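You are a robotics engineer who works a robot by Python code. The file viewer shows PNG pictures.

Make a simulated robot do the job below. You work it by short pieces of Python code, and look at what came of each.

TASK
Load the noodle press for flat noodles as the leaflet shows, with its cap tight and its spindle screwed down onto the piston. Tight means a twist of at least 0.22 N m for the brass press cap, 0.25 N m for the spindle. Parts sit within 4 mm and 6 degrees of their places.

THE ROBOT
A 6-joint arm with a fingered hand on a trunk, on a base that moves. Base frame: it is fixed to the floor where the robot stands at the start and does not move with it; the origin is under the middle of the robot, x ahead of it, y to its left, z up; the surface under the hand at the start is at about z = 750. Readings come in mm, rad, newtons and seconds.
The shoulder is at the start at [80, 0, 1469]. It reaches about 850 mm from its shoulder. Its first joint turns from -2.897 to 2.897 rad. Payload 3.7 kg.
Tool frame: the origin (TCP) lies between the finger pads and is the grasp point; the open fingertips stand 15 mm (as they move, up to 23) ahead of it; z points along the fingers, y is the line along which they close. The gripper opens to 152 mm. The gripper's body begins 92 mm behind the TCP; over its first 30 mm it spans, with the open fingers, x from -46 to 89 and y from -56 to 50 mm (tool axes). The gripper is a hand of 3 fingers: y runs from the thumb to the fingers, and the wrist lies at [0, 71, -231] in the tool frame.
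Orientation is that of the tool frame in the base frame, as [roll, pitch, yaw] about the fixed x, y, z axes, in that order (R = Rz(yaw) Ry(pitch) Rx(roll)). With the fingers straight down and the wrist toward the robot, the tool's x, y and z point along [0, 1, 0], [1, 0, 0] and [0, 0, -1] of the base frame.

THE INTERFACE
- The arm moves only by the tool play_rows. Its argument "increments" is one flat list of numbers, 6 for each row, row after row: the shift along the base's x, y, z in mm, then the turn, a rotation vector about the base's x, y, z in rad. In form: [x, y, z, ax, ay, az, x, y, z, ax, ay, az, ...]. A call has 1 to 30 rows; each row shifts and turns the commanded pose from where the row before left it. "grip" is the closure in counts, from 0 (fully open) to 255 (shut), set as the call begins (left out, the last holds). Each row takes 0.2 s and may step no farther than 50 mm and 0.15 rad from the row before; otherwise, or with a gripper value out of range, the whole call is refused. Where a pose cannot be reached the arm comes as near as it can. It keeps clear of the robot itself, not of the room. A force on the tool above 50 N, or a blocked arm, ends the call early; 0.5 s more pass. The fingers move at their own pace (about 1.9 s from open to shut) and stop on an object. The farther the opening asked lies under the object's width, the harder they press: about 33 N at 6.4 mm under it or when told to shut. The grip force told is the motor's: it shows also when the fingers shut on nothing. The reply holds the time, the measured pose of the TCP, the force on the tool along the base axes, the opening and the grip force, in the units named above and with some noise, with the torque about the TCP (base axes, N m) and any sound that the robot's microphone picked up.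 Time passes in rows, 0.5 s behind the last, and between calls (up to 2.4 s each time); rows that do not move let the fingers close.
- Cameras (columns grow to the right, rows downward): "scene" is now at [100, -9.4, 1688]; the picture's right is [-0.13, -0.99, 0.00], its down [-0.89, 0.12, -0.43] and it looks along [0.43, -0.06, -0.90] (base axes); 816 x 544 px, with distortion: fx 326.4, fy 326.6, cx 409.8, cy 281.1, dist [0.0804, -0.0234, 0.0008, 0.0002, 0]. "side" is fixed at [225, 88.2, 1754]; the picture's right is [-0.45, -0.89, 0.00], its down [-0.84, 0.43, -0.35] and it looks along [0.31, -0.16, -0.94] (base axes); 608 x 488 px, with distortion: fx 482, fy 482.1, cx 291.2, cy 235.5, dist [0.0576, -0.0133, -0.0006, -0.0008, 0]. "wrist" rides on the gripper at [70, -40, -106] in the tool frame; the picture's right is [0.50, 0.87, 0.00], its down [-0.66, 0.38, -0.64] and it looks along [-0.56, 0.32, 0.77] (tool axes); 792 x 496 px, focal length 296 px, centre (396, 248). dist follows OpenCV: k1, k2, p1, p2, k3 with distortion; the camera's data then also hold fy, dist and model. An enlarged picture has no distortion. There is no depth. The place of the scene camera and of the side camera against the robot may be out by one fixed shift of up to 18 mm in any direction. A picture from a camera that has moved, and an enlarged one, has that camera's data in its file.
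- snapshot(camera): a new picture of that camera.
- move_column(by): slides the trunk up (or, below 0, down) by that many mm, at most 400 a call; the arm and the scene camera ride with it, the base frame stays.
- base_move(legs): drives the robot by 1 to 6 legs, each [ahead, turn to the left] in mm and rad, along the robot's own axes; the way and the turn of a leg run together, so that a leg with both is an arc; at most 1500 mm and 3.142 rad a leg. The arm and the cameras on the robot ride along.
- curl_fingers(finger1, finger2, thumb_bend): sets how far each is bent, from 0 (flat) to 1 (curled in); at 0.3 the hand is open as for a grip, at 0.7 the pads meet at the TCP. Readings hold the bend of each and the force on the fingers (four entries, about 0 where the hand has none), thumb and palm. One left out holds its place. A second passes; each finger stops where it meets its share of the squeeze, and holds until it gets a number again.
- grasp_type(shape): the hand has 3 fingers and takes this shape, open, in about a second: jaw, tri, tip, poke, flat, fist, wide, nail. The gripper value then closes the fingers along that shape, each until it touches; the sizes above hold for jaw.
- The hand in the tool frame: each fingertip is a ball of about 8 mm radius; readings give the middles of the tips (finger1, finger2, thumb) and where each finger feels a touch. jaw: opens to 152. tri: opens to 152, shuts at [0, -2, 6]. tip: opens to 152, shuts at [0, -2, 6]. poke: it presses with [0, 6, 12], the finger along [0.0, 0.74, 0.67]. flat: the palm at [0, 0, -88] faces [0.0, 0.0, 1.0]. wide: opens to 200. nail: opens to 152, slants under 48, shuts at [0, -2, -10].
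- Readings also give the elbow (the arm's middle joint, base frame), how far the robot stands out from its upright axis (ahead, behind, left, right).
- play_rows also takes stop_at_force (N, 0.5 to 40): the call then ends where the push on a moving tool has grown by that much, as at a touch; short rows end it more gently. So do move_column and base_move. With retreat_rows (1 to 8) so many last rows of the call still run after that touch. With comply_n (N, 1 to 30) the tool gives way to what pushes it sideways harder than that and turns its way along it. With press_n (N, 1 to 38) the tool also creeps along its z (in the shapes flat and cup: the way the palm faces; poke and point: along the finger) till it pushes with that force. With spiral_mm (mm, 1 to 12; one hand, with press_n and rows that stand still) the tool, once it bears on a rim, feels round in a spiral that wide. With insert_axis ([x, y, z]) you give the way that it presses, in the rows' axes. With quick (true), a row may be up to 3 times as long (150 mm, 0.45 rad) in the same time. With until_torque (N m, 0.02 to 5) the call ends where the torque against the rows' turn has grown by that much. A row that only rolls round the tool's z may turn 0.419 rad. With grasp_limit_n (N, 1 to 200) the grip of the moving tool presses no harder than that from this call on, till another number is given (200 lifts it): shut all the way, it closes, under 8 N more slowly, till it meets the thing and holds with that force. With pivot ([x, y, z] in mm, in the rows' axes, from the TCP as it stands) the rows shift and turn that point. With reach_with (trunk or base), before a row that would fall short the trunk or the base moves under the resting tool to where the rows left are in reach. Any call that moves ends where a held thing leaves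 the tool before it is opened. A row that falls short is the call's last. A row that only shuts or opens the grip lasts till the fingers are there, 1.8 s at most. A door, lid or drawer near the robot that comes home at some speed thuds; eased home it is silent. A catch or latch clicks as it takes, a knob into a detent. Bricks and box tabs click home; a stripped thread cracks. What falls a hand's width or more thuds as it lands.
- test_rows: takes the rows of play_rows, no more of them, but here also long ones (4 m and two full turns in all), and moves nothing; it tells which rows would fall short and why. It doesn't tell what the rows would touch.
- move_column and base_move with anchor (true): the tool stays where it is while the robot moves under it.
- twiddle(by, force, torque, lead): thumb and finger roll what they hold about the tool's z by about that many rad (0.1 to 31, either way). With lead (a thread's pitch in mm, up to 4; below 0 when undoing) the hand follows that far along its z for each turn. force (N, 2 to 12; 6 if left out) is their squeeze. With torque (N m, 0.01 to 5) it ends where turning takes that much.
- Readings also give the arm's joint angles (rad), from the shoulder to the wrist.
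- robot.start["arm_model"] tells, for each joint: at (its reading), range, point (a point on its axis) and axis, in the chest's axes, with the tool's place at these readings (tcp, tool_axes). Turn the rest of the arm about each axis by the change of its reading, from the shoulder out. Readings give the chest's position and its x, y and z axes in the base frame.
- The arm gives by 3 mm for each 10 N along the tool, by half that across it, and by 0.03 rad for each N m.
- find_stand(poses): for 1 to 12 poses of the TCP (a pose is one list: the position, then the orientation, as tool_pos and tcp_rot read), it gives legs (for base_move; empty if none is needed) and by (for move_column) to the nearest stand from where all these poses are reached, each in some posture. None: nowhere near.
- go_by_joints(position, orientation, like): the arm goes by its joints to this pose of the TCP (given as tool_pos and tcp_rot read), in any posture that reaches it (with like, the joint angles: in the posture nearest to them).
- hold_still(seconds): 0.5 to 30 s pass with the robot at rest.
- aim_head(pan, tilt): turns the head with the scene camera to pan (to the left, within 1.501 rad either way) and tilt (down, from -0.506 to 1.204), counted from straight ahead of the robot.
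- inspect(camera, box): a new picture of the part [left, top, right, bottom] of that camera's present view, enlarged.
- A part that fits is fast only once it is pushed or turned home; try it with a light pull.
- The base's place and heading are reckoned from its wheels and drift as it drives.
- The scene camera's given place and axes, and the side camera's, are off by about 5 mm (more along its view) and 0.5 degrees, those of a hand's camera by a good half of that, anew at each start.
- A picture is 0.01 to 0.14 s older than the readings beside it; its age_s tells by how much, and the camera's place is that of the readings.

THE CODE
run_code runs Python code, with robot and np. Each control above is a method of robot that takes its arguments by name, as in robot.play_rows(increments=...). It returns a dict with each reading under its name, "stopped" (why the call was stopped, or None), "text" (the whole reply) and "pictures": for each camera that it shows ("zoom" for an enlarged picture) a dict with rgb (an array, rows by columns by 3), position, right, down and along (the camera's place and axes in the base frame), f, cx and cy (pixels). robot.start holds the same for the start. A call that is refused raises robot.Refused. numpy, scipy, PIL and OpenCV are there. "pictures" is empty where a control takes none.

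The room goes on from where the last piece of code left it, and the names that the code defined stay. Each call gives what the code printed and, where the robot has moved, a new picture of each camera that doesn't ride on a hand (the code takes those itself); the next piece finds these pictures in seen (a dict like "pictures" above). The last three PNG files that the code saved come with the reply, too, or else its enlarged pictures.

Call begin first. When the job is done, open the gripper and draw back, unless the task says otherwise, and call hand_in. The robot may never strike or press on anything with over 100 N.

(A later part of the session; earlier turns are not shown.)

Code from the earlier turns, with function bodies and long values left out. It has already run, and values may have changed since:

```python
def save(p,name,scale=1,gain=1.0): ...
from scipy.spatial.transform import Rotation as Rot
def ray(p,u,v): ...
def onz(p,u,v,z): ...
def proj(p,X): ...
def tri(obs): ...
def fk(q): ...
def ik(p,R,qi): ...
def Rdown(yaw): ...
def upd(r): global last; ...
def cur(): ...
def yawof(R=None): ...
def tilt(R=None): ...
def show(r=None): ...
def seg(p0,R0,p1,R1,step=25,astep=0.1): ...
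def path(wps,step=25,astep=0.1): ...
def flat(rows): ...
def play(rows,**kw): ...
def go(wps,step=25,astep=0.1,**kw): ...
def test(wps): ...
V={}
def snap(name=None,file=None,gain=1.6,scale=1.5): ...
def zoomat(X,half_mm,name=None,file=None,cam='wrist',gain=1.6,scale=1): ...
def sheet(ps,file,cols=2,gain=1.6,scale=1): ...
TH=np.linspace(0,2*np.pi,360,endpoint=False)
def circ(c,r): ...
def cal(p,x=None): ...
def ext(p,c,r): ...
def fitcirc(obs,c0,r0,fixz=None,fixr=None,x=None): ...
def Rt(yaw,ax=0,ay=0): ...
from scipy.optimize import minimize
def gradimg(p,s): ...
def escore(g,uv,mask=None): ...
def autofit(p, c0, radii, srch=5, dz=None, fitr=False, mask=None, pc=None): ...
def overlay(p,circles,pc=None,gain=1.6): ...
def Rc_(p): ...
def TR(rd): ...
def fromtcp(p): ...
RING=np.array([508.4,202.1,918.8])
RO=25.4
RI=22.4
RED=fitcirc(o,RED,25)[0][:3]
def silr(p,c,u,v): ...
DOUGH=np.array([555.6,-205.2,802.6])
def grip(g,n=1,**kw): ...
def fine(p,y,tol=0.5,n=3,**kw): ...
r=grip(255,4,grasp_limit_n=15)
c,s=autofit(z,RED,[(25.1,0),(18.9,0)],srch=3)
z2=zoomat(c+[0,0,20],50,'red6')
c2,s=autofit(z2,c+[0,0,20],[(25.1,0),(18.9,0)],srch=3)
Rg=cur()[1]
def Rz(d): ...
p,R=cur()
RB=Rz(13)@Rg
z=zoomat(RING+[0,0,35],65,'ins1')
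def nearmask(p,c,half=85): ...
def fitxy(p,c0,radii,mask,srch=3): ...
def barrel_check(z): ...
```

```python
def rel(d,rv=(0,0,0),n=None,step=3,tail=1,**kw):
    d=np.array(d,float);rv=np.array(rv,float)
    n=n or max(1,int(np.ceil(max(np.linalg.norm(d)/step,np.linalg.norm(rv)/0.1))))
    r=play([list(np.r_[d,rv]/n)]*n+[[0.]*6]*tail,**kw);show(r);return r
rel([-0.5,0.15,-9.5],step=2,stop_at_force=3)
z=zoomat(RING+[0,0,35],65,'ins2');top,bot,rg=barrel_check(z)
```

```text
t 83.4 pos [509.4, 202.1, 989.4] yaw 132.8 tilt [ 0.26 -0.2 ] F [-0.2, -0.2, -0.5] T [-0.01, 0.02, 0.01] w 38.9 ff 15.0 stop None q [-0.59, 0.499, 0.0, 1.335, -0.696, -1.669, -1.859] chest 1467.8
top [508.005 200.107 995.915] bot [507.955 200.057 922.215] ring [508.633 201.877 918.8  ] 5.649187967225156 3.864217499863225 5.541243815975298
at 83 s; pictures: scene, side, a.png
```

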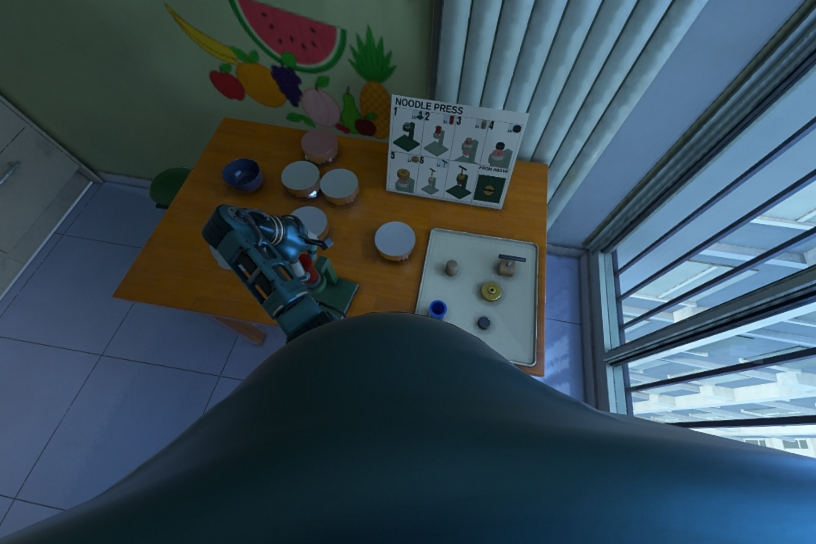

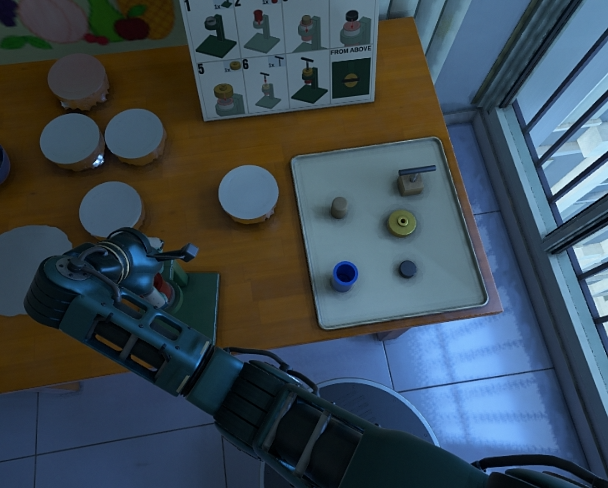

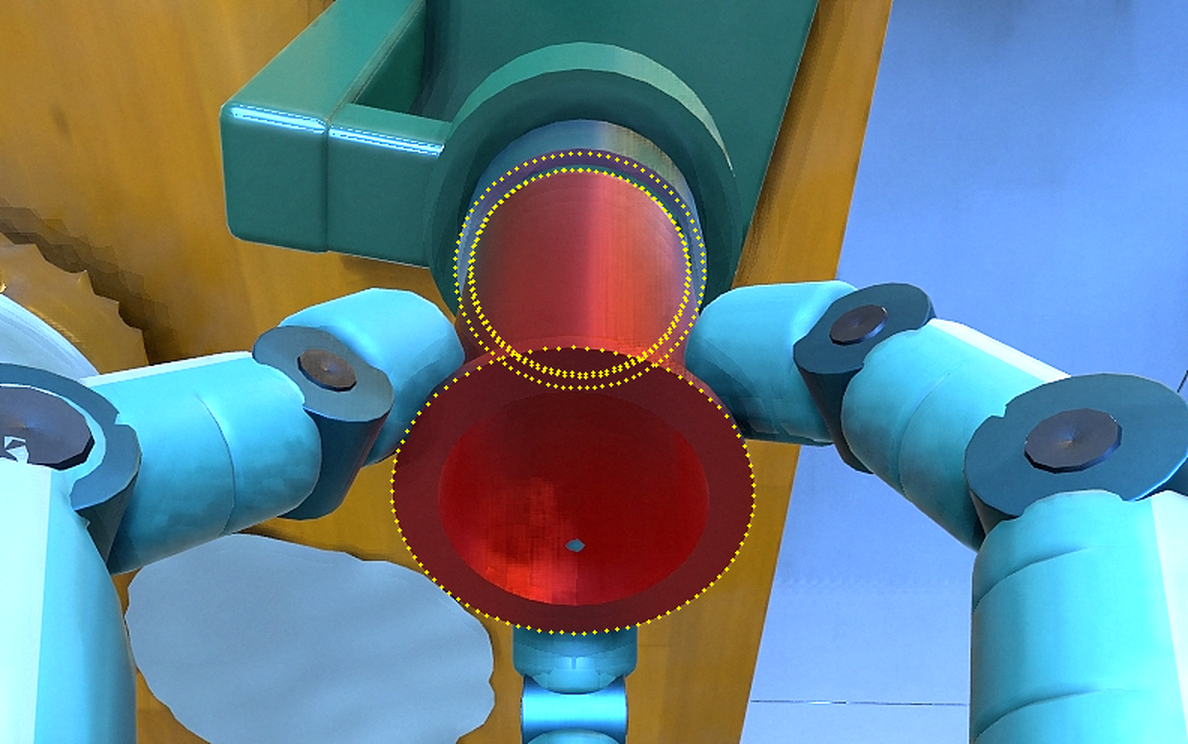

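```python
rel([0.3,0.7,0])
r=rel([0,0,-12],step=1,stop_at_force=3)
z=zoomat(RING+[0,0,30],60,'ins3');save(z,'a.png',1.5,2.2)
```

```text
t 84.3 pos [507.7, 203.1, 989.3] yaw 132.8 tilt [ 0.26 -0.2 ] F [-0.1, 0.0, -0.8] T [0.01, -0.03, -0.02] w 38.9 ff 15.3 stop None q [-0.592, 0.501, 0.0, 1.328, -0.696, -1.667, -1.855] chest 1467.8
t 87.4 pos [508.0, 202.3, 976.5] yaw 132.8 tilt [ 0.26 -0.2 ] F [0.2, -0.4, -1.0] T [0.01, 0.01, -0.02] w 38.9 ff 15.2 stop None q [-0.592, 0.497, 0.0, 1.29, -0.695, -1.634, -1.827] chest 1467.8
at 87 s; pictures: scene, side, a.png
```

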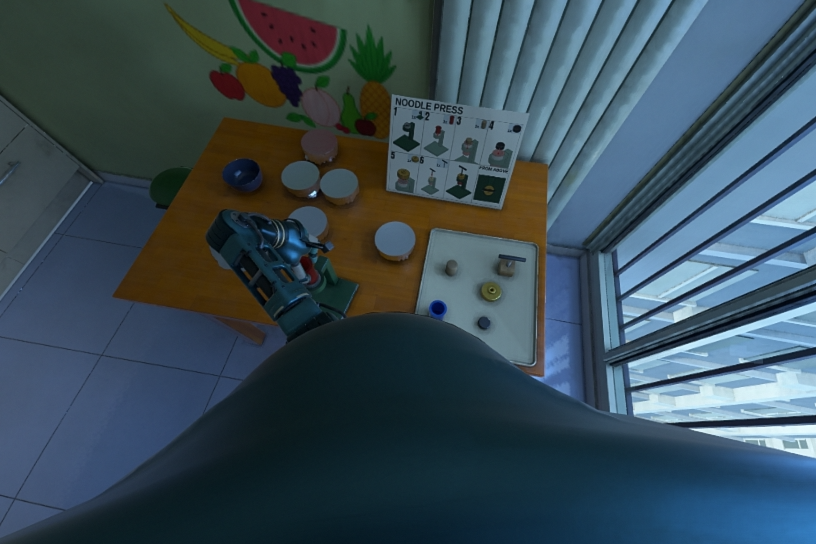

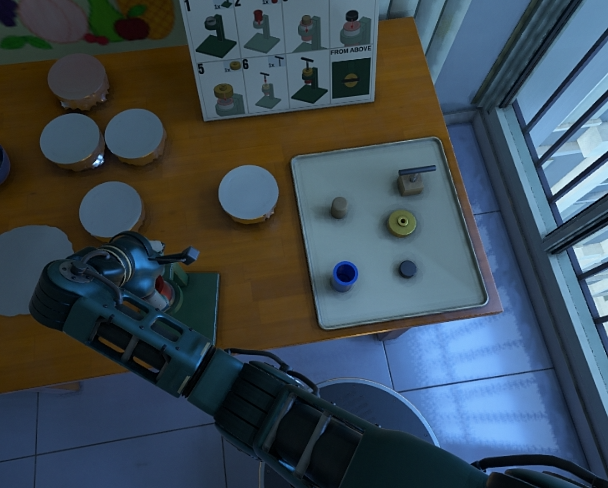

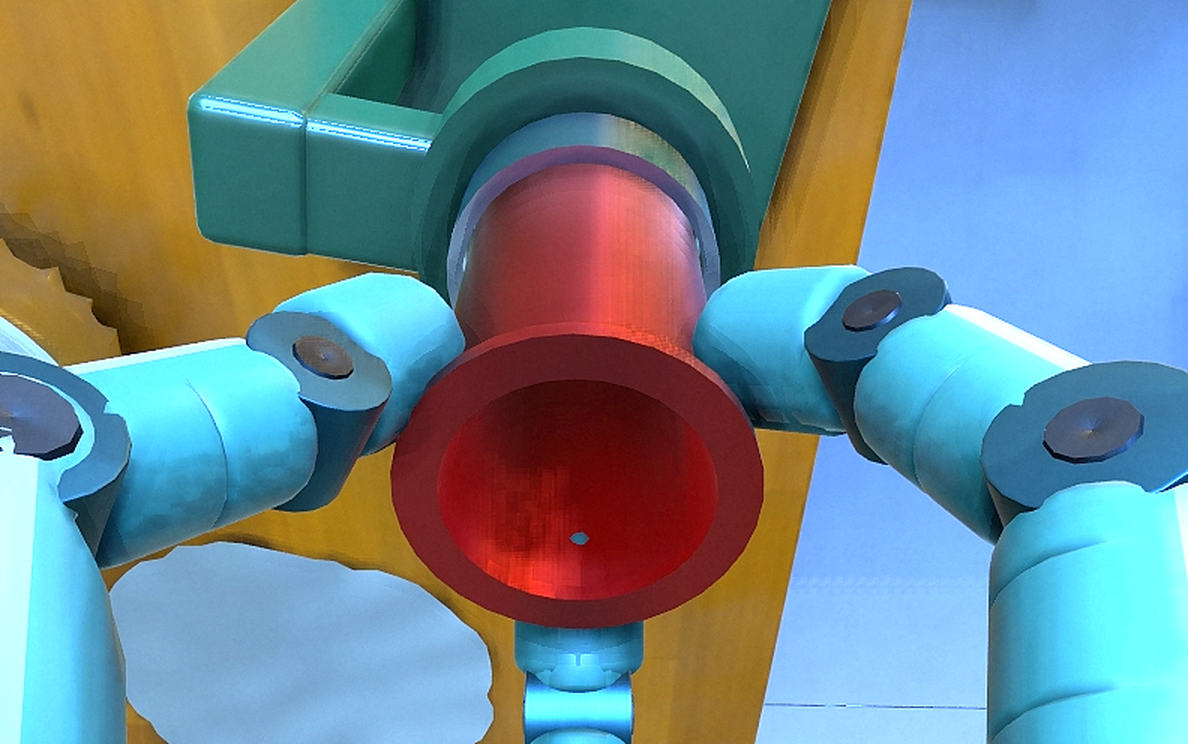

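```python
r=rel([0,0,-43],step=2,stop_at_force=4)
z=zoomat(RING+[0,0,10],55,'ins4');save(z,'a.png',1.5,2.2)
```

```text
t 92.5 pos [507.4, 202.8, 934.4] yaw 132.8 tilt [ 0.26 -0.2 ] F [0.3, -1.0, 2.7] T [-0.01, 0.06, -0.02] w 38.9 ff 15.6 stop None q [-0.592, 0.499, 0.0, 1.124, -0.695, -1.51, -1.723] chest 1467.9
at 93 s; pictures: scene, side, a.png
```

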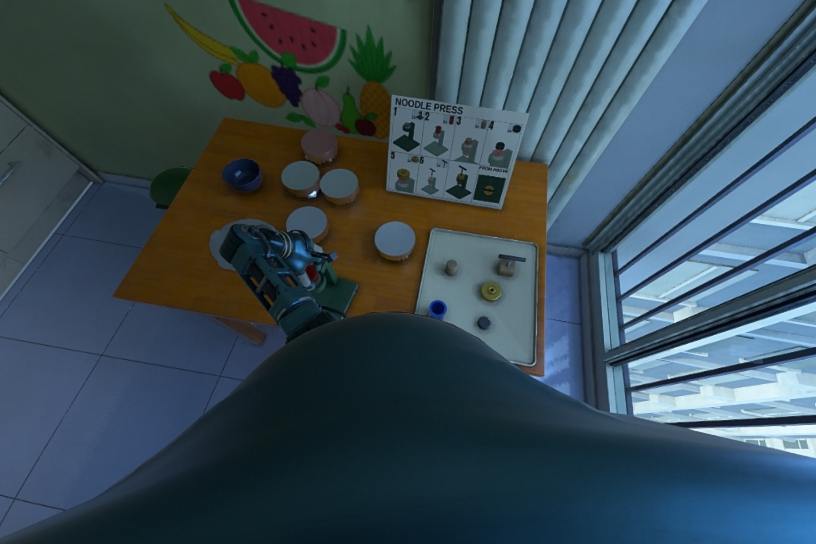

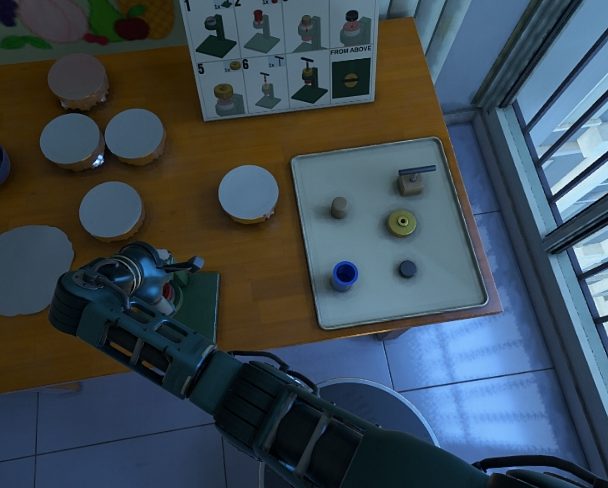

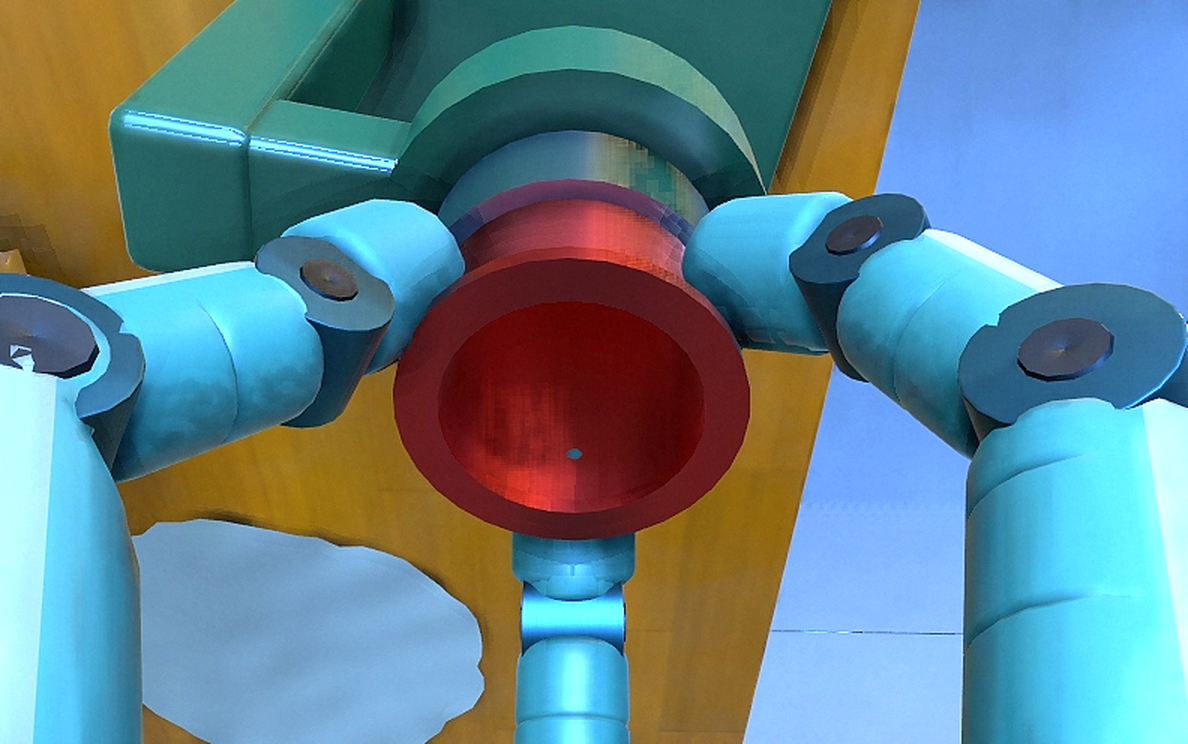

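```python
rel([0,0,0.8])
for g in (181,174,167,150,125):
    r=grip(g,2);print(g,r['width'],r['ft_force'],[l for l in r['text'].split('\n') if 'sound' in l or 'hear' in l])
rel([0,0,25],step=5)
z=zoomat(RING,55,'ins5')
c,s=autofit(z,RING+[0,0,4],[(25.1,0),(18.9,0)],srch=3);print(c,s)
save(overlay(z,[(c,25.1),(c,18.9)],gain=2.2),'a.png',1.5)
```

```text
t 93.4 pos [507.3, 202.8, 934.5] yaw 132.8 tilt [ 0.26 -0.2 ] F [0.7, 0.5, 0.5] T [-0.03, 0.01, 0.0] w 38.9 ff 16.0 stop None q [-0.592, 0.497, 0.0, 1.127, -0.695, -1.51, -1.724] chest 1467.8
181 45.6 [0.7, -0.7, -0.5] []
174 49.5 [0.0, 0.1, -1.0] []
167 55.4 [0.8, 0.0, -0.1] []
150 64.4 [0.4, -0.2, -0.2] []
125 77.7 [-0.6, 0.2, 0.1] []
t 99.6 pos [508.1, 203.2, 958.2] yaw 132.8 tilt [ 0.26 -0.2 ] F [-0.6, 1.3, -0.2] T [0.05, 0.01, 0.0] w 77.7 ff 0.0 stop None q [-0.592, 0.496, 0.0, 1.223, -0.693, -1.581, -1.784] chest 1468.3
[507.862 202.372 921.385] 5.7869359216729395
at 100 s; pictures: scene, side, a.png
```

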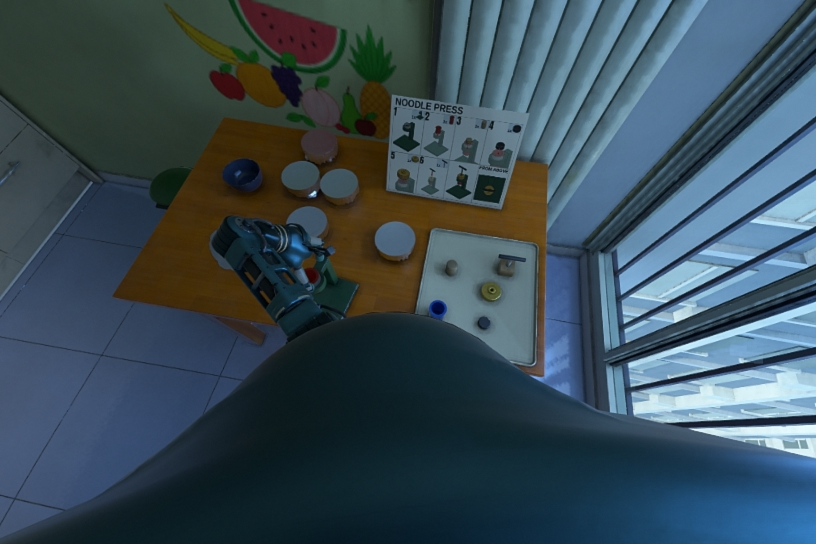

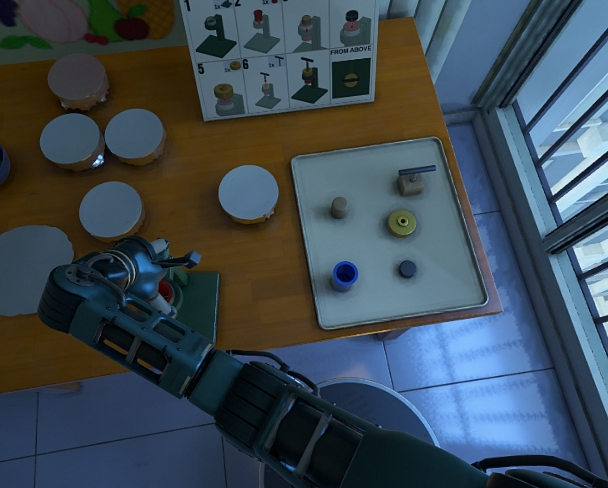

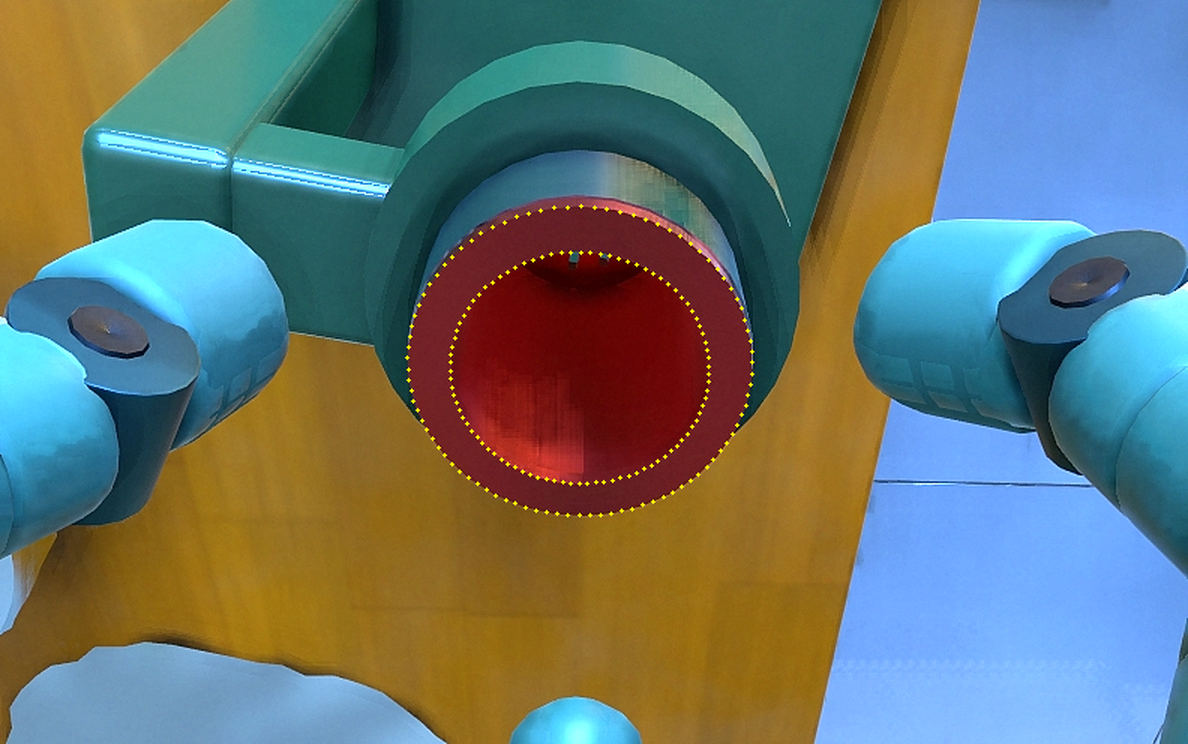

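```python
BAR=np.array([508.0,202.2,921.8])
go([((508,202,1010),133)],step=20)
go([((530,0,1040),120),((DOUGH[0],DOUGH[1],1050),110)],step=35)
show(upd(robot.move_column(by=-180)))
go([((DOUGH[0],DOUGH[1],835),110)],step=10)
upd(robot.hold_still(seconds=0.5))
z=zoomat(DOUGH-[0,0,20],50,'d4');
save(overlay(z,[(DOUGH,13),(DOUGH-[0,0,5],17.6),(DOUGH-[0,0,45],17.6)]),'a.png',1.5,1)
```

```text
t 100.5 pos [508.6, 201.8, 1010.3] yaw 132.8 tilt [ 0.34 -0.12] F [-0.4, -0.1, -0.8] T [0.03, 0.02, 0.02] w 77.8 ff 0.0 stop None q [-0.592, 0.51, 0.0, 1.396, -0.703, -1.724, -1.904] chest 1468.3
t 103.5 pos [555.3, -207.0, 1050.0] yaw 110.4 tilt [0.15 0.09] F [-0.1, -0.7, 0.4] T [0.0, -0.02, 0.0] w 77.8 ff 0.1 stop None q [0.3, 0.59, 0.0, 1.408, -0.532, -1.531, -2.335] chest 1468.3
t 106.3 pos [555.1, -205.3, 871.4] yaw 110.4 tilt [ 0.19 -0.03] F [-0.2, -0.5, -0.1] T [0.0, 0.0, -0.01] w 77.8 ff 0.0 stop None q [0.3, 0.586, 0.0, 1.407, -0.534, -1.525, -2.332] chest 1290.4
t 107.6 pos [556.3, -204.0, 833.9] yaw 109.9 tilt [-0.5   0.04] F [0.4, -0.1, -0.2] T [0.0, 0.02, 0.01] w 77.8 ff 0.0 stop None q [0.297, 0.571, 0.0, 1.297, -0.546, -1.429, -2.262] chest 1290.3
at 108 s; pictures: scene, side, a.png
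```

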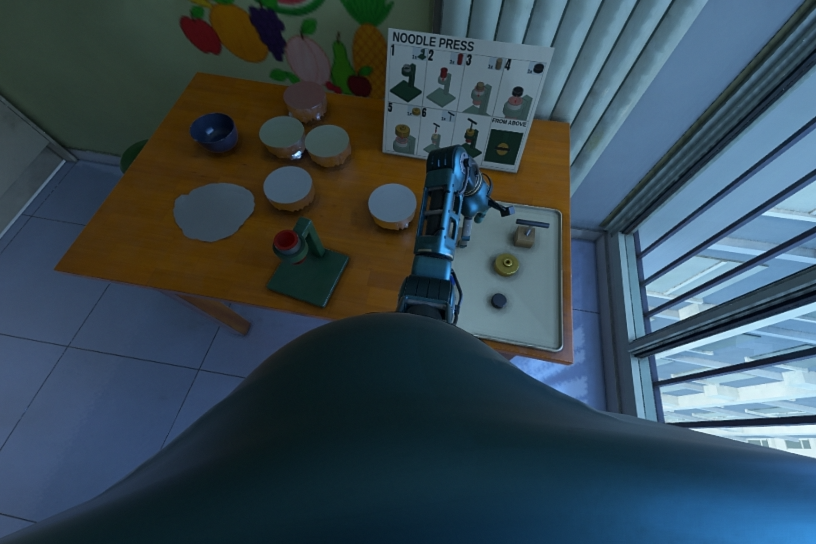

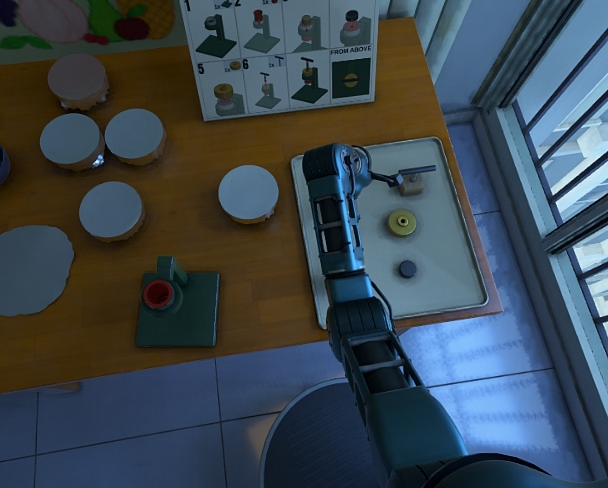

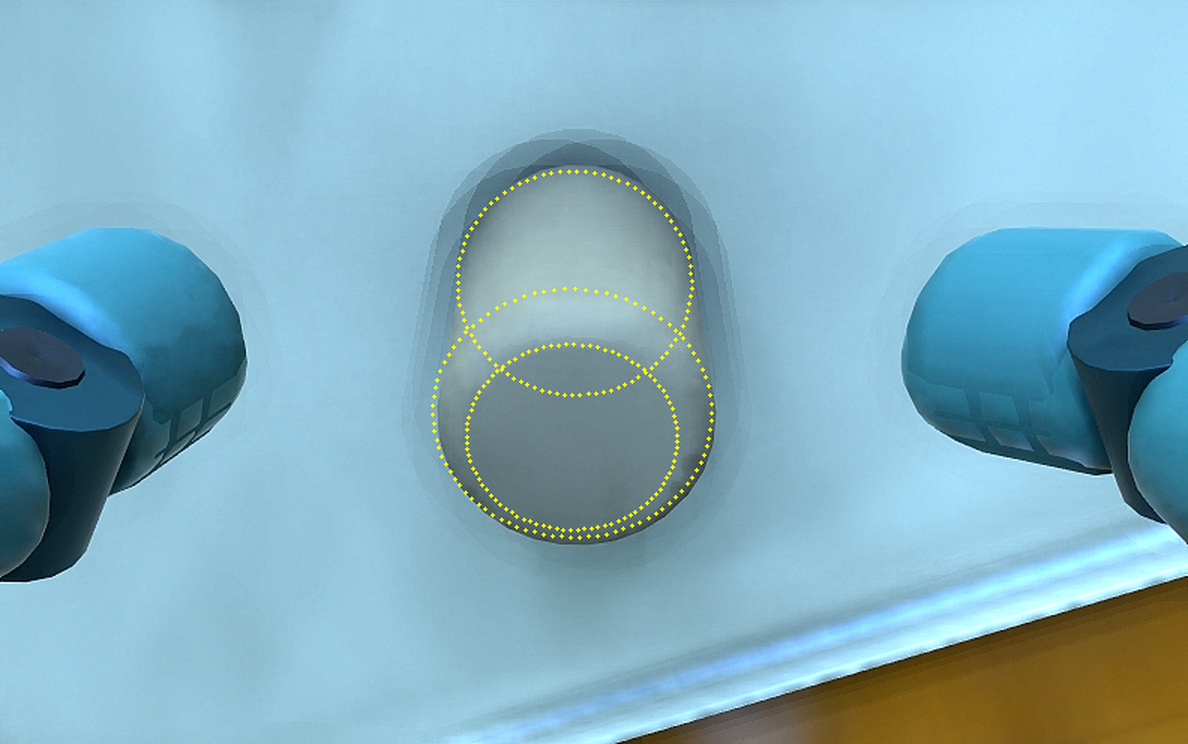

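```python
DOUGH=np.array([555.3,-204.9,802.8])
go([((DOUGH[0],DOUGH[1],796),110)],step=6,stop_at_force=5)
grip(182,2);r=grip(255,5,grasp_limit_n=8);print(r['text'])
Rg=cur()[1];pg=cur()[0]
z=zoomat(DOUGH-[0,0,20],50,'d5')
rel([0,0,24],step=4)
z2=zoomat(DOUGH+[0,0,4],50,'d6')
p=cur()[0]
sheet([overlay(z,[(DOUGH,13),(DOUGH-[0,0,5],17.6),(DOUGH-[0,0,45],17.6)]),overlay(z2,[(DOUGH+p-pg,13),(DOUGH+p-pg-[0,0,5],17.6),(DOUGH+p-pg-[0,0,45],17.6)])],'a.png',gain=1)
```

```text
t 110.1 pos [554.9, -206.9, 795.4] yaw 110.0 tilt [ 0.03 -0.09] F [0.0, 0.5, -0.1] T [-0.02, -0.02, 0.0] w 77.8 ff 0.1 stop None q [0.3, 0.55, 0.0, 1.185, -0.559, -1.309, -2.192] chest 1290.3
t: 113.8
tool_pos: [554.9, -206.9, 795.3]
tcp_rot: [-3.14, 0.0, -2.793]
ft_force: [0.4, 0.2, 0.1]
mean force: [0.0, -0.12, -0.04]
ft_torque: [-0.02, 0.02, -0.04]
width: 30.0
finger_force: 8.3
shape: jaw
bend: [0.62, 0.62, 0.62]
finger forces: [6.8, 7.3, 0.1, 0.0, 6.9, 0.1]
fingertips: [[20.1, 12.1, 6.2], [-19.8, 12.1, 5.5], [0.5, -22.6, 6.8]]
touch: [[15.9, 9.6, 6.3], [-14.7, 9.3, 6.0], [-0.4, -17.1, 6.2]]
joint angles: [0.3, 0.55, 0.0, 1.185, -0.559, -1.309, -2.192]
elbow: [277.9, -62.4, 1017.2]
joints allow a turn about the tool's z of: [1.047, -0.698]
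trunk travel left (down, up): [-649.0, 191.0]
robot x, y, heading: [1.0, -1.6, -0.003]
stands out: [608.0, 268.0, 304.0, 304.0]
chest position: [0.1, -0.2, 1290.3]
chest axes: [[1.0, 0.0, -0.0001], [0.0, 1.0, 0.0001], [0.0001, -0.0001, 1.0]]
head pan, tilt: [-0.134, 1.126]
t 115.3 pos [555.1, -205.8, 819.9] yaw 110.0 tilt [ 0.03 -0.09] F [-0.3, 0.0, -0.2] T [0.0, 0.04, -0.01] w 30.0 ff 7.8 stop None q [0.3, 0.555, 0.0, 1.267, -0.548, -1.384, -2.238] chest 1290.3
at 115 s; pictures: scene, side, a.png
```

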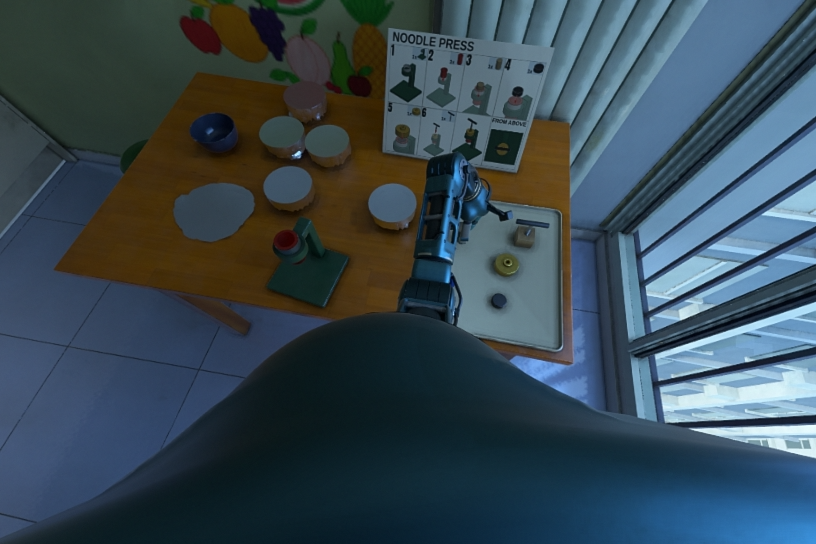

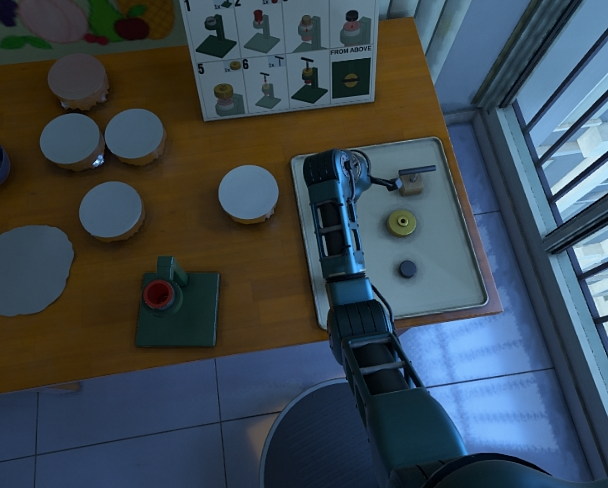

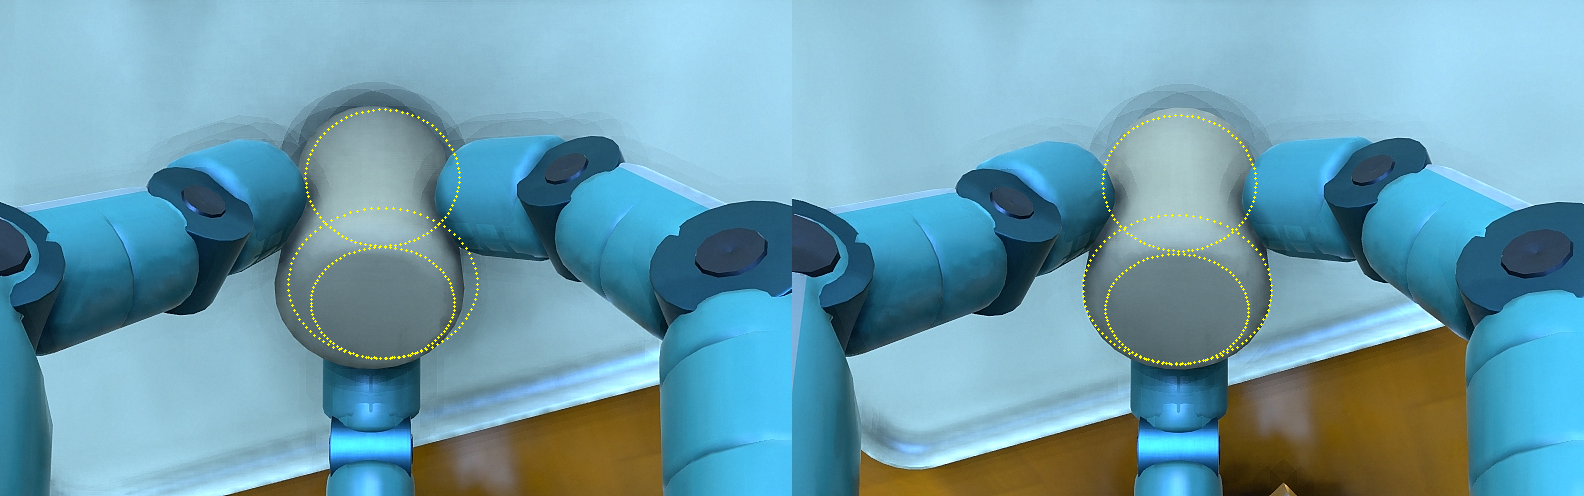

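```python
rel([0,0,30],step=10,tail=0)
show(upd(robot.move_column(by=178)))
go([((530,0,1020),122),((BAR[0],BAR[1],1005),133)],step=30)
go([((BAR[0],BAR[1],970),133)],step=8,stop_at_force=3)
upd(robot.hold_still(seconds=0.5))
z=zoomat(BAR+[0,0,20],50,'d7')
p=cur()[0]
rg,s3=fitxy(z,BAR,[(25.1,0),(18.9,0)],nearmask(z,BAR,85));print(rg,s3)
save(overlay(z,[(rg,25.1),(rg,18.9),(p+[0,0,2.5],17.6),(p-[0,0,38],17.6)],gain=2),'a.png',1.5,1)
```

```text
t 116.4 pos [554.3, -206.2, 850.9] yaw 110.0 tilt [ 0.14 -0.05] F [0.4, 0.5, -0.8] T [0.0, -0.02, -0.02] w 30.0 ff 8.3 stop None q [0.3, 0.571, 0.0, 1.354, -0.539, -1.473, -2.292] chest 1290.3
t 119.1 pos [555.8, -206.8, 1027.1] yaw 109.9 tilt [ 0.01 -0.02] F [-0.3, -0.5, -0.4] T [-0.01, -0.01, 0.0] w 31.4 ff 8.1 stop None q [0.3, 0.571, 0.0, 1.36, -0.539, -1.478, -2.295] chest 1465.5
t 122.5 pos [507.5, 204.0, 1006.8] yaw 133.1 tilt [0.35 0.38] F [0.4, -0.5, -0.9] T [0.0, -0.01, 0.01] w 31.5 ff 7.9 stop None q [-0.592, 0.504, 0.0, 1.398, -0.693, -1.719, -1.902] chest 1465.5
t 124.4 pos [506.8, 200.9, 969.9] yaw 133.3 tilt [ 0.14 -0.15] F [-0.1, -0.2, 0.3] T [-0.01, 0.02, 0.0] w 31.5 ff 8.0 stop None q [-0.59, 0.492, 0.0, 1.279, -0.691, -1.62, -1.826] chest 1465.5
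[508.54  201.961 921.8  ] 5.82474492524376
at 125 s; pictures: scene, side, a.png
```

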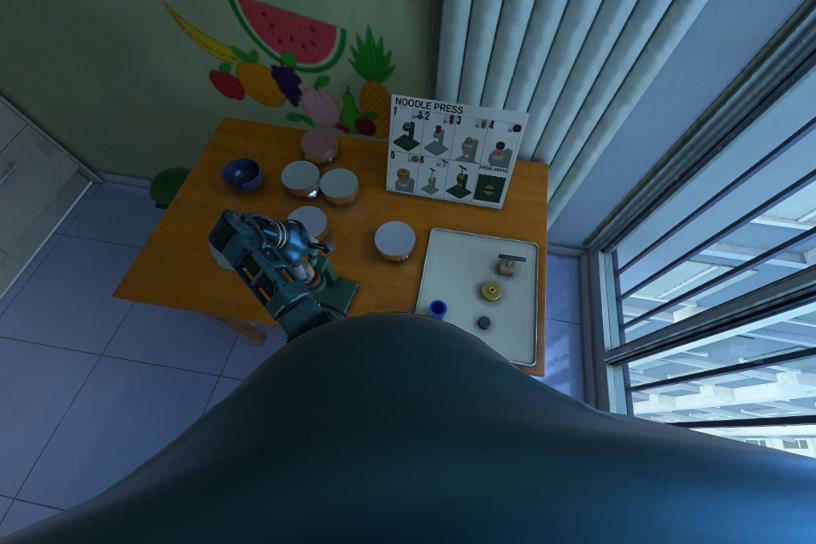

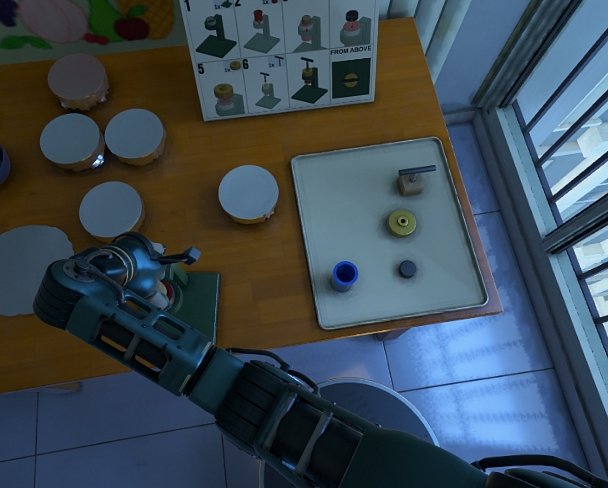

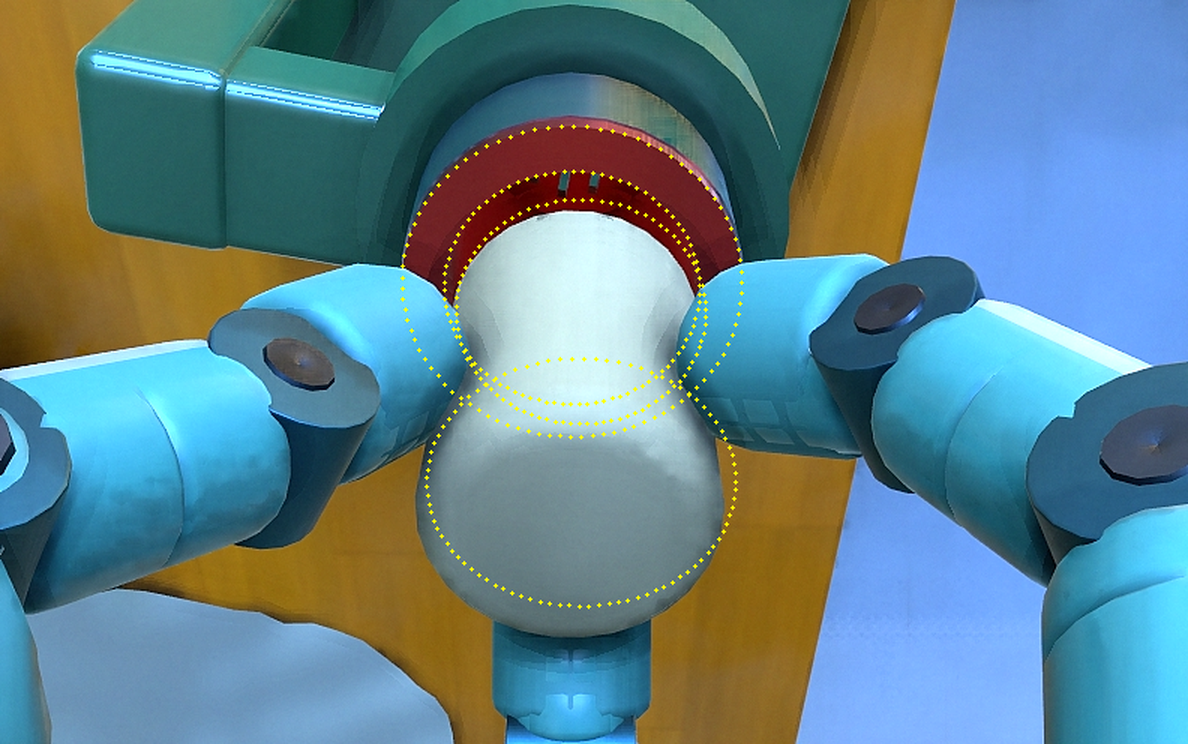

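```python
rel([0.4,0.5,-14],step=1,stop_at_force=2.5)
z=zoomat(BAR+[0,0,15],45,'d8');save(z,'a.png',1.5,2)
```

```text
t 128.3 pos [508.0, 201.3, 955.5] yaw 133.2 tilt [-0.47 -0.08] F [0.1, 0.0, -0.5] T [-0.01, 0.0, -0.01] w 31.0 ff 7.9 stop None q [-0.585, 0.496, 0.0, 1.223, -0.684, -1.581, -1.799] chest 1465.5
at 128 s; pictures: scene, side, a.png
```

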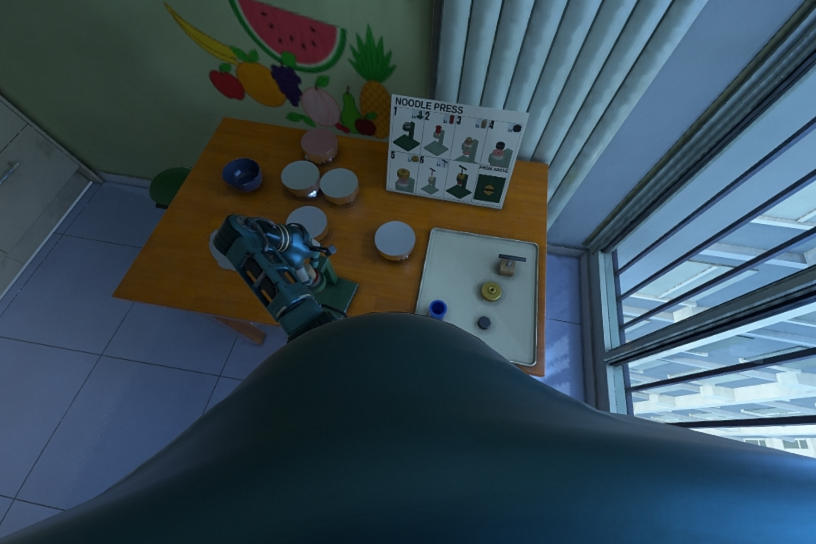

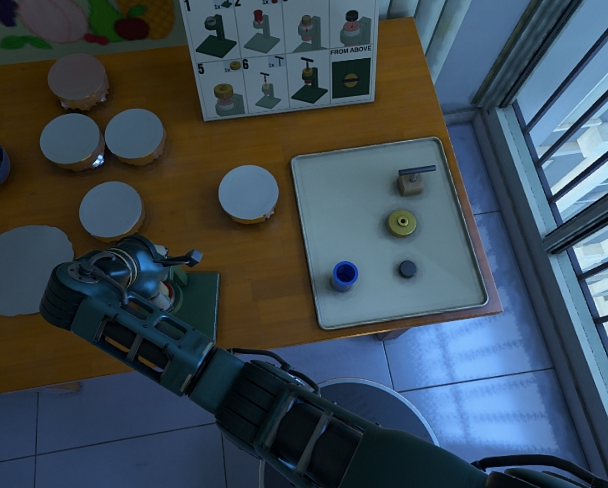

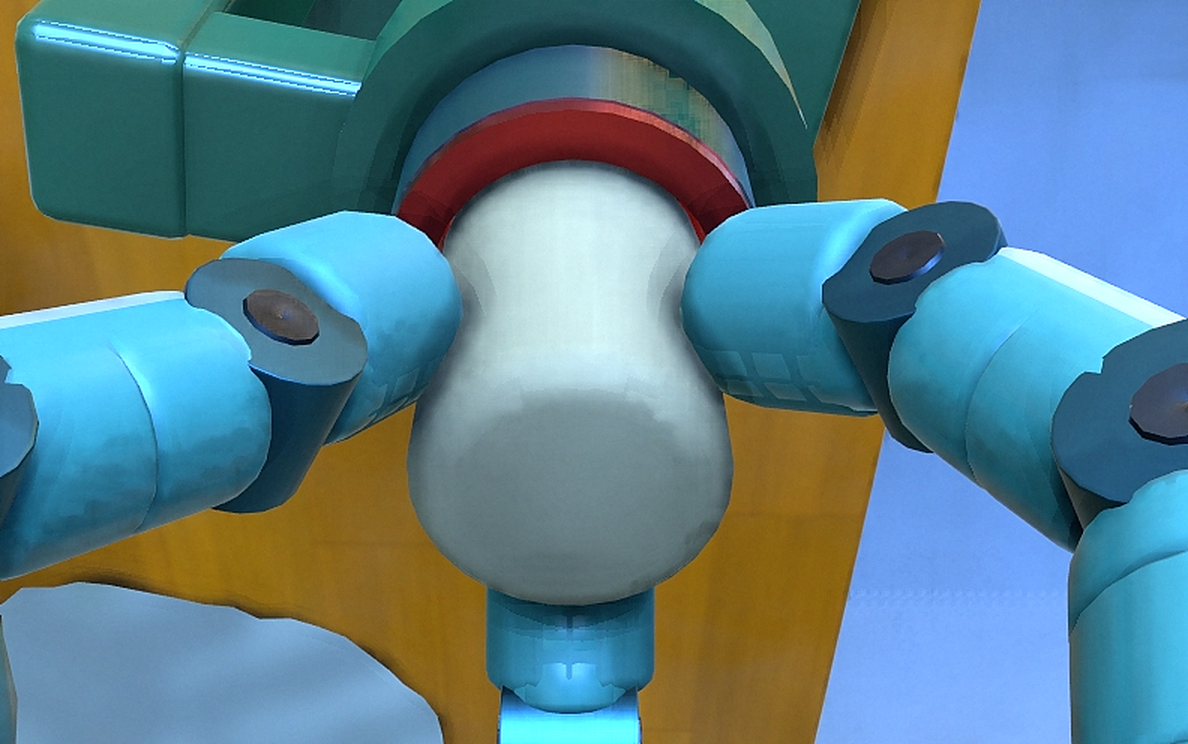

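```python
r=rel([0,0.3,-17.5],step=1.5,stop_at_force=3)
z=zoomat(BAR+[0,0,8],45,'d9')
if not r['stopped'] or cur()[0][2]<941:
    for g in (192,180,150):
        r=grip(g,2);print(g,r['width'],r['ft_force'],[l for l in r['text'].split('\n') if 'sound' in l or 'hear' in l])
    rel([0,0,35],step=6)
    z2=zoomat(BAR-[0,0,10],45,'d10')
    sheet([z,z2],'a.png',gain=2.2)
```

```text
t 131.6 pos [507.4, 200.6, 939.1] yaw 133.2 tilt [-0.39 -0.  ] F [1.7, 0.5, 1.1] T [0.04, -0.01, -0.04] w 31.0 ff 8.2 stop None q [-0.586, 0.494, 0.0, 1.159, -0.684, -1.531, -1.754] chest 1465.5
192 36.1 [0.5, -0.5, 2.6] []
180 44.9 [0.0, 0.4, 0.2] []
150 62.9 [0.3, 0.9, 0.5] []
t 136.7 pos [506.9, 202.3, 972.0] yaw 133.2 tilt [-0.47 -0.08] F [0.1, -0.4, 0.0] T [0.0, 0.01, -0.01] w 62.9 ff 0.1 stop None q [-0.586, 0.496, 0.0, 1.286, -0.686, -1.632, -1.836] chest 1465.5
at 137 s; pictures: scene, side, a.png
```

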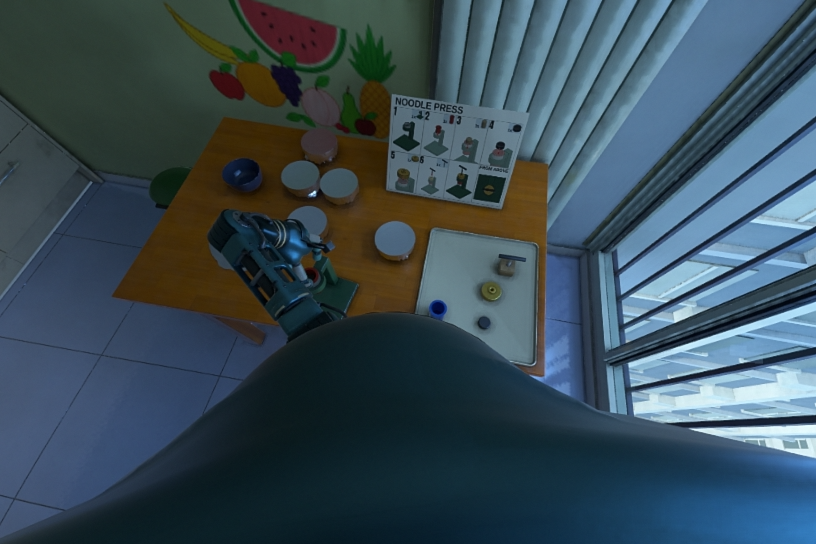

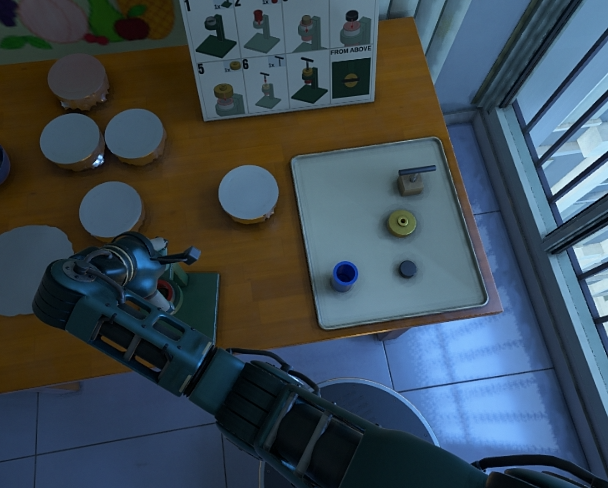

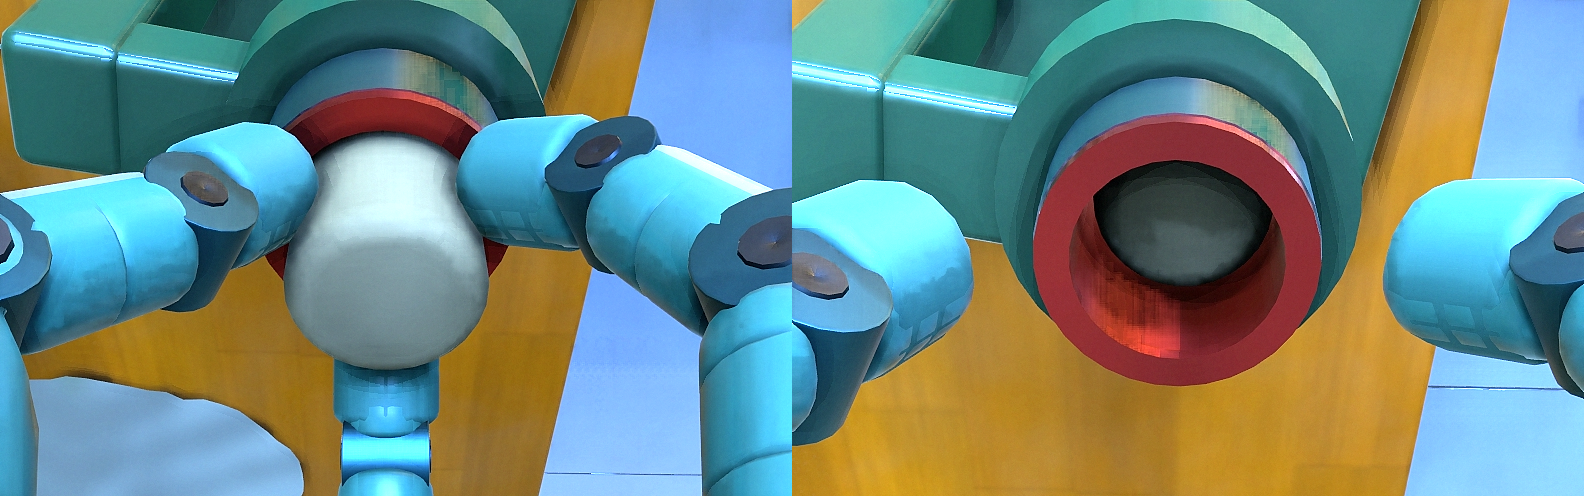

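```python
z=V['d10'];c,s=autofit(z,BAR,[(25.1,0),(18.9,0)],srch=3);print(c,s)
print([(zz,round(ext(cal(z),[c[0],c[1],zz-4],17.4)[3]-285,1)) for zz in (896,899,902,905,908)])
go([((508,202,1010),133)],step=20)
go([((480,0,1030),115),((420,-270,1040),95)],step=35)
show(upd(robot.move_column(by=-160)))
PIS=np.array([367,-268,770.]);CAP=np.array([460,-312,778.]);SP=np.array([539,-381,832.])
upd(robot.hold_still(seconds=0.5))
zoomat(PIS,35,'p1');zoomat(CAP,45,'c1');snap('t4','b.png')
go([((370,-330,860),95)]);upd(robot.hold_still(seconds=0.5))
zoomat(PIS,35,'p2');zoomat(CAP,45,'c2');snap('t5','c.png')
sheet([V[k] for k in ('p1','p2','c1','c2')],'a.png',gain=1.4)
```

```text
[507.229 202.326 920.931] 6.964643167018387
[(896, np.float64(-8.4)), (899, np.float64(-1.4)), (902, np.float64(5.7)), (905, np.float64(13.0)), (908, np.float64(20.5))]
t 138.0 pos [509.5, 201.0, 1011.3] yaw 132.7 tilt [ 0.14 -0.07] F [0.2, 0.5, -0.3] T [-0.03, 0.04, 0.02] w 62.9 ff 0.0 stop None q [-0.586, 0.517, 0.0, 1.395, -0.702, -1.731, -1.911] chest 1465.5
t 141.4 pos [418.9, -271.0, 1040.4] yaw 95.2 tilt [-0.15 -0.22] F [-0.2, 0.1, -0.9] T [0.01, -0.01, -0.01] w 62.9 ff 0.1 stop None q [0.538, 0.349, 0.0, 1.794, -0.553, -1.669, -2.393] chest 1468.5
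t 143.9 pos [419.1, -270.9, 881.7] yaw 95.2 tilt [-0.14 -0.33] F [-0.5, 0.5, 0.4] T [-0.02, 0.0, -0.01] w 62.9 ff 0.2 stop None q [0.538, 0.349, 0.0, 1.798, -0.555, -1.669, -2.393] chest 1306.8
t 145.6 pos [369.0, -330.0, 860.9] yaw 95.2 tilt [0.39 0.18] F [-0.2, -0.1, 0.1] T [0.0, 0.02, 0.02] w 62.9 ff 0.1 stop None q [0.745, 0.314, 0.0, 1.77, -0.44, -1.531, -2.513] chest 1306.9
at 146 s; pictures: scene, side, b.png, c.png, a.png
```

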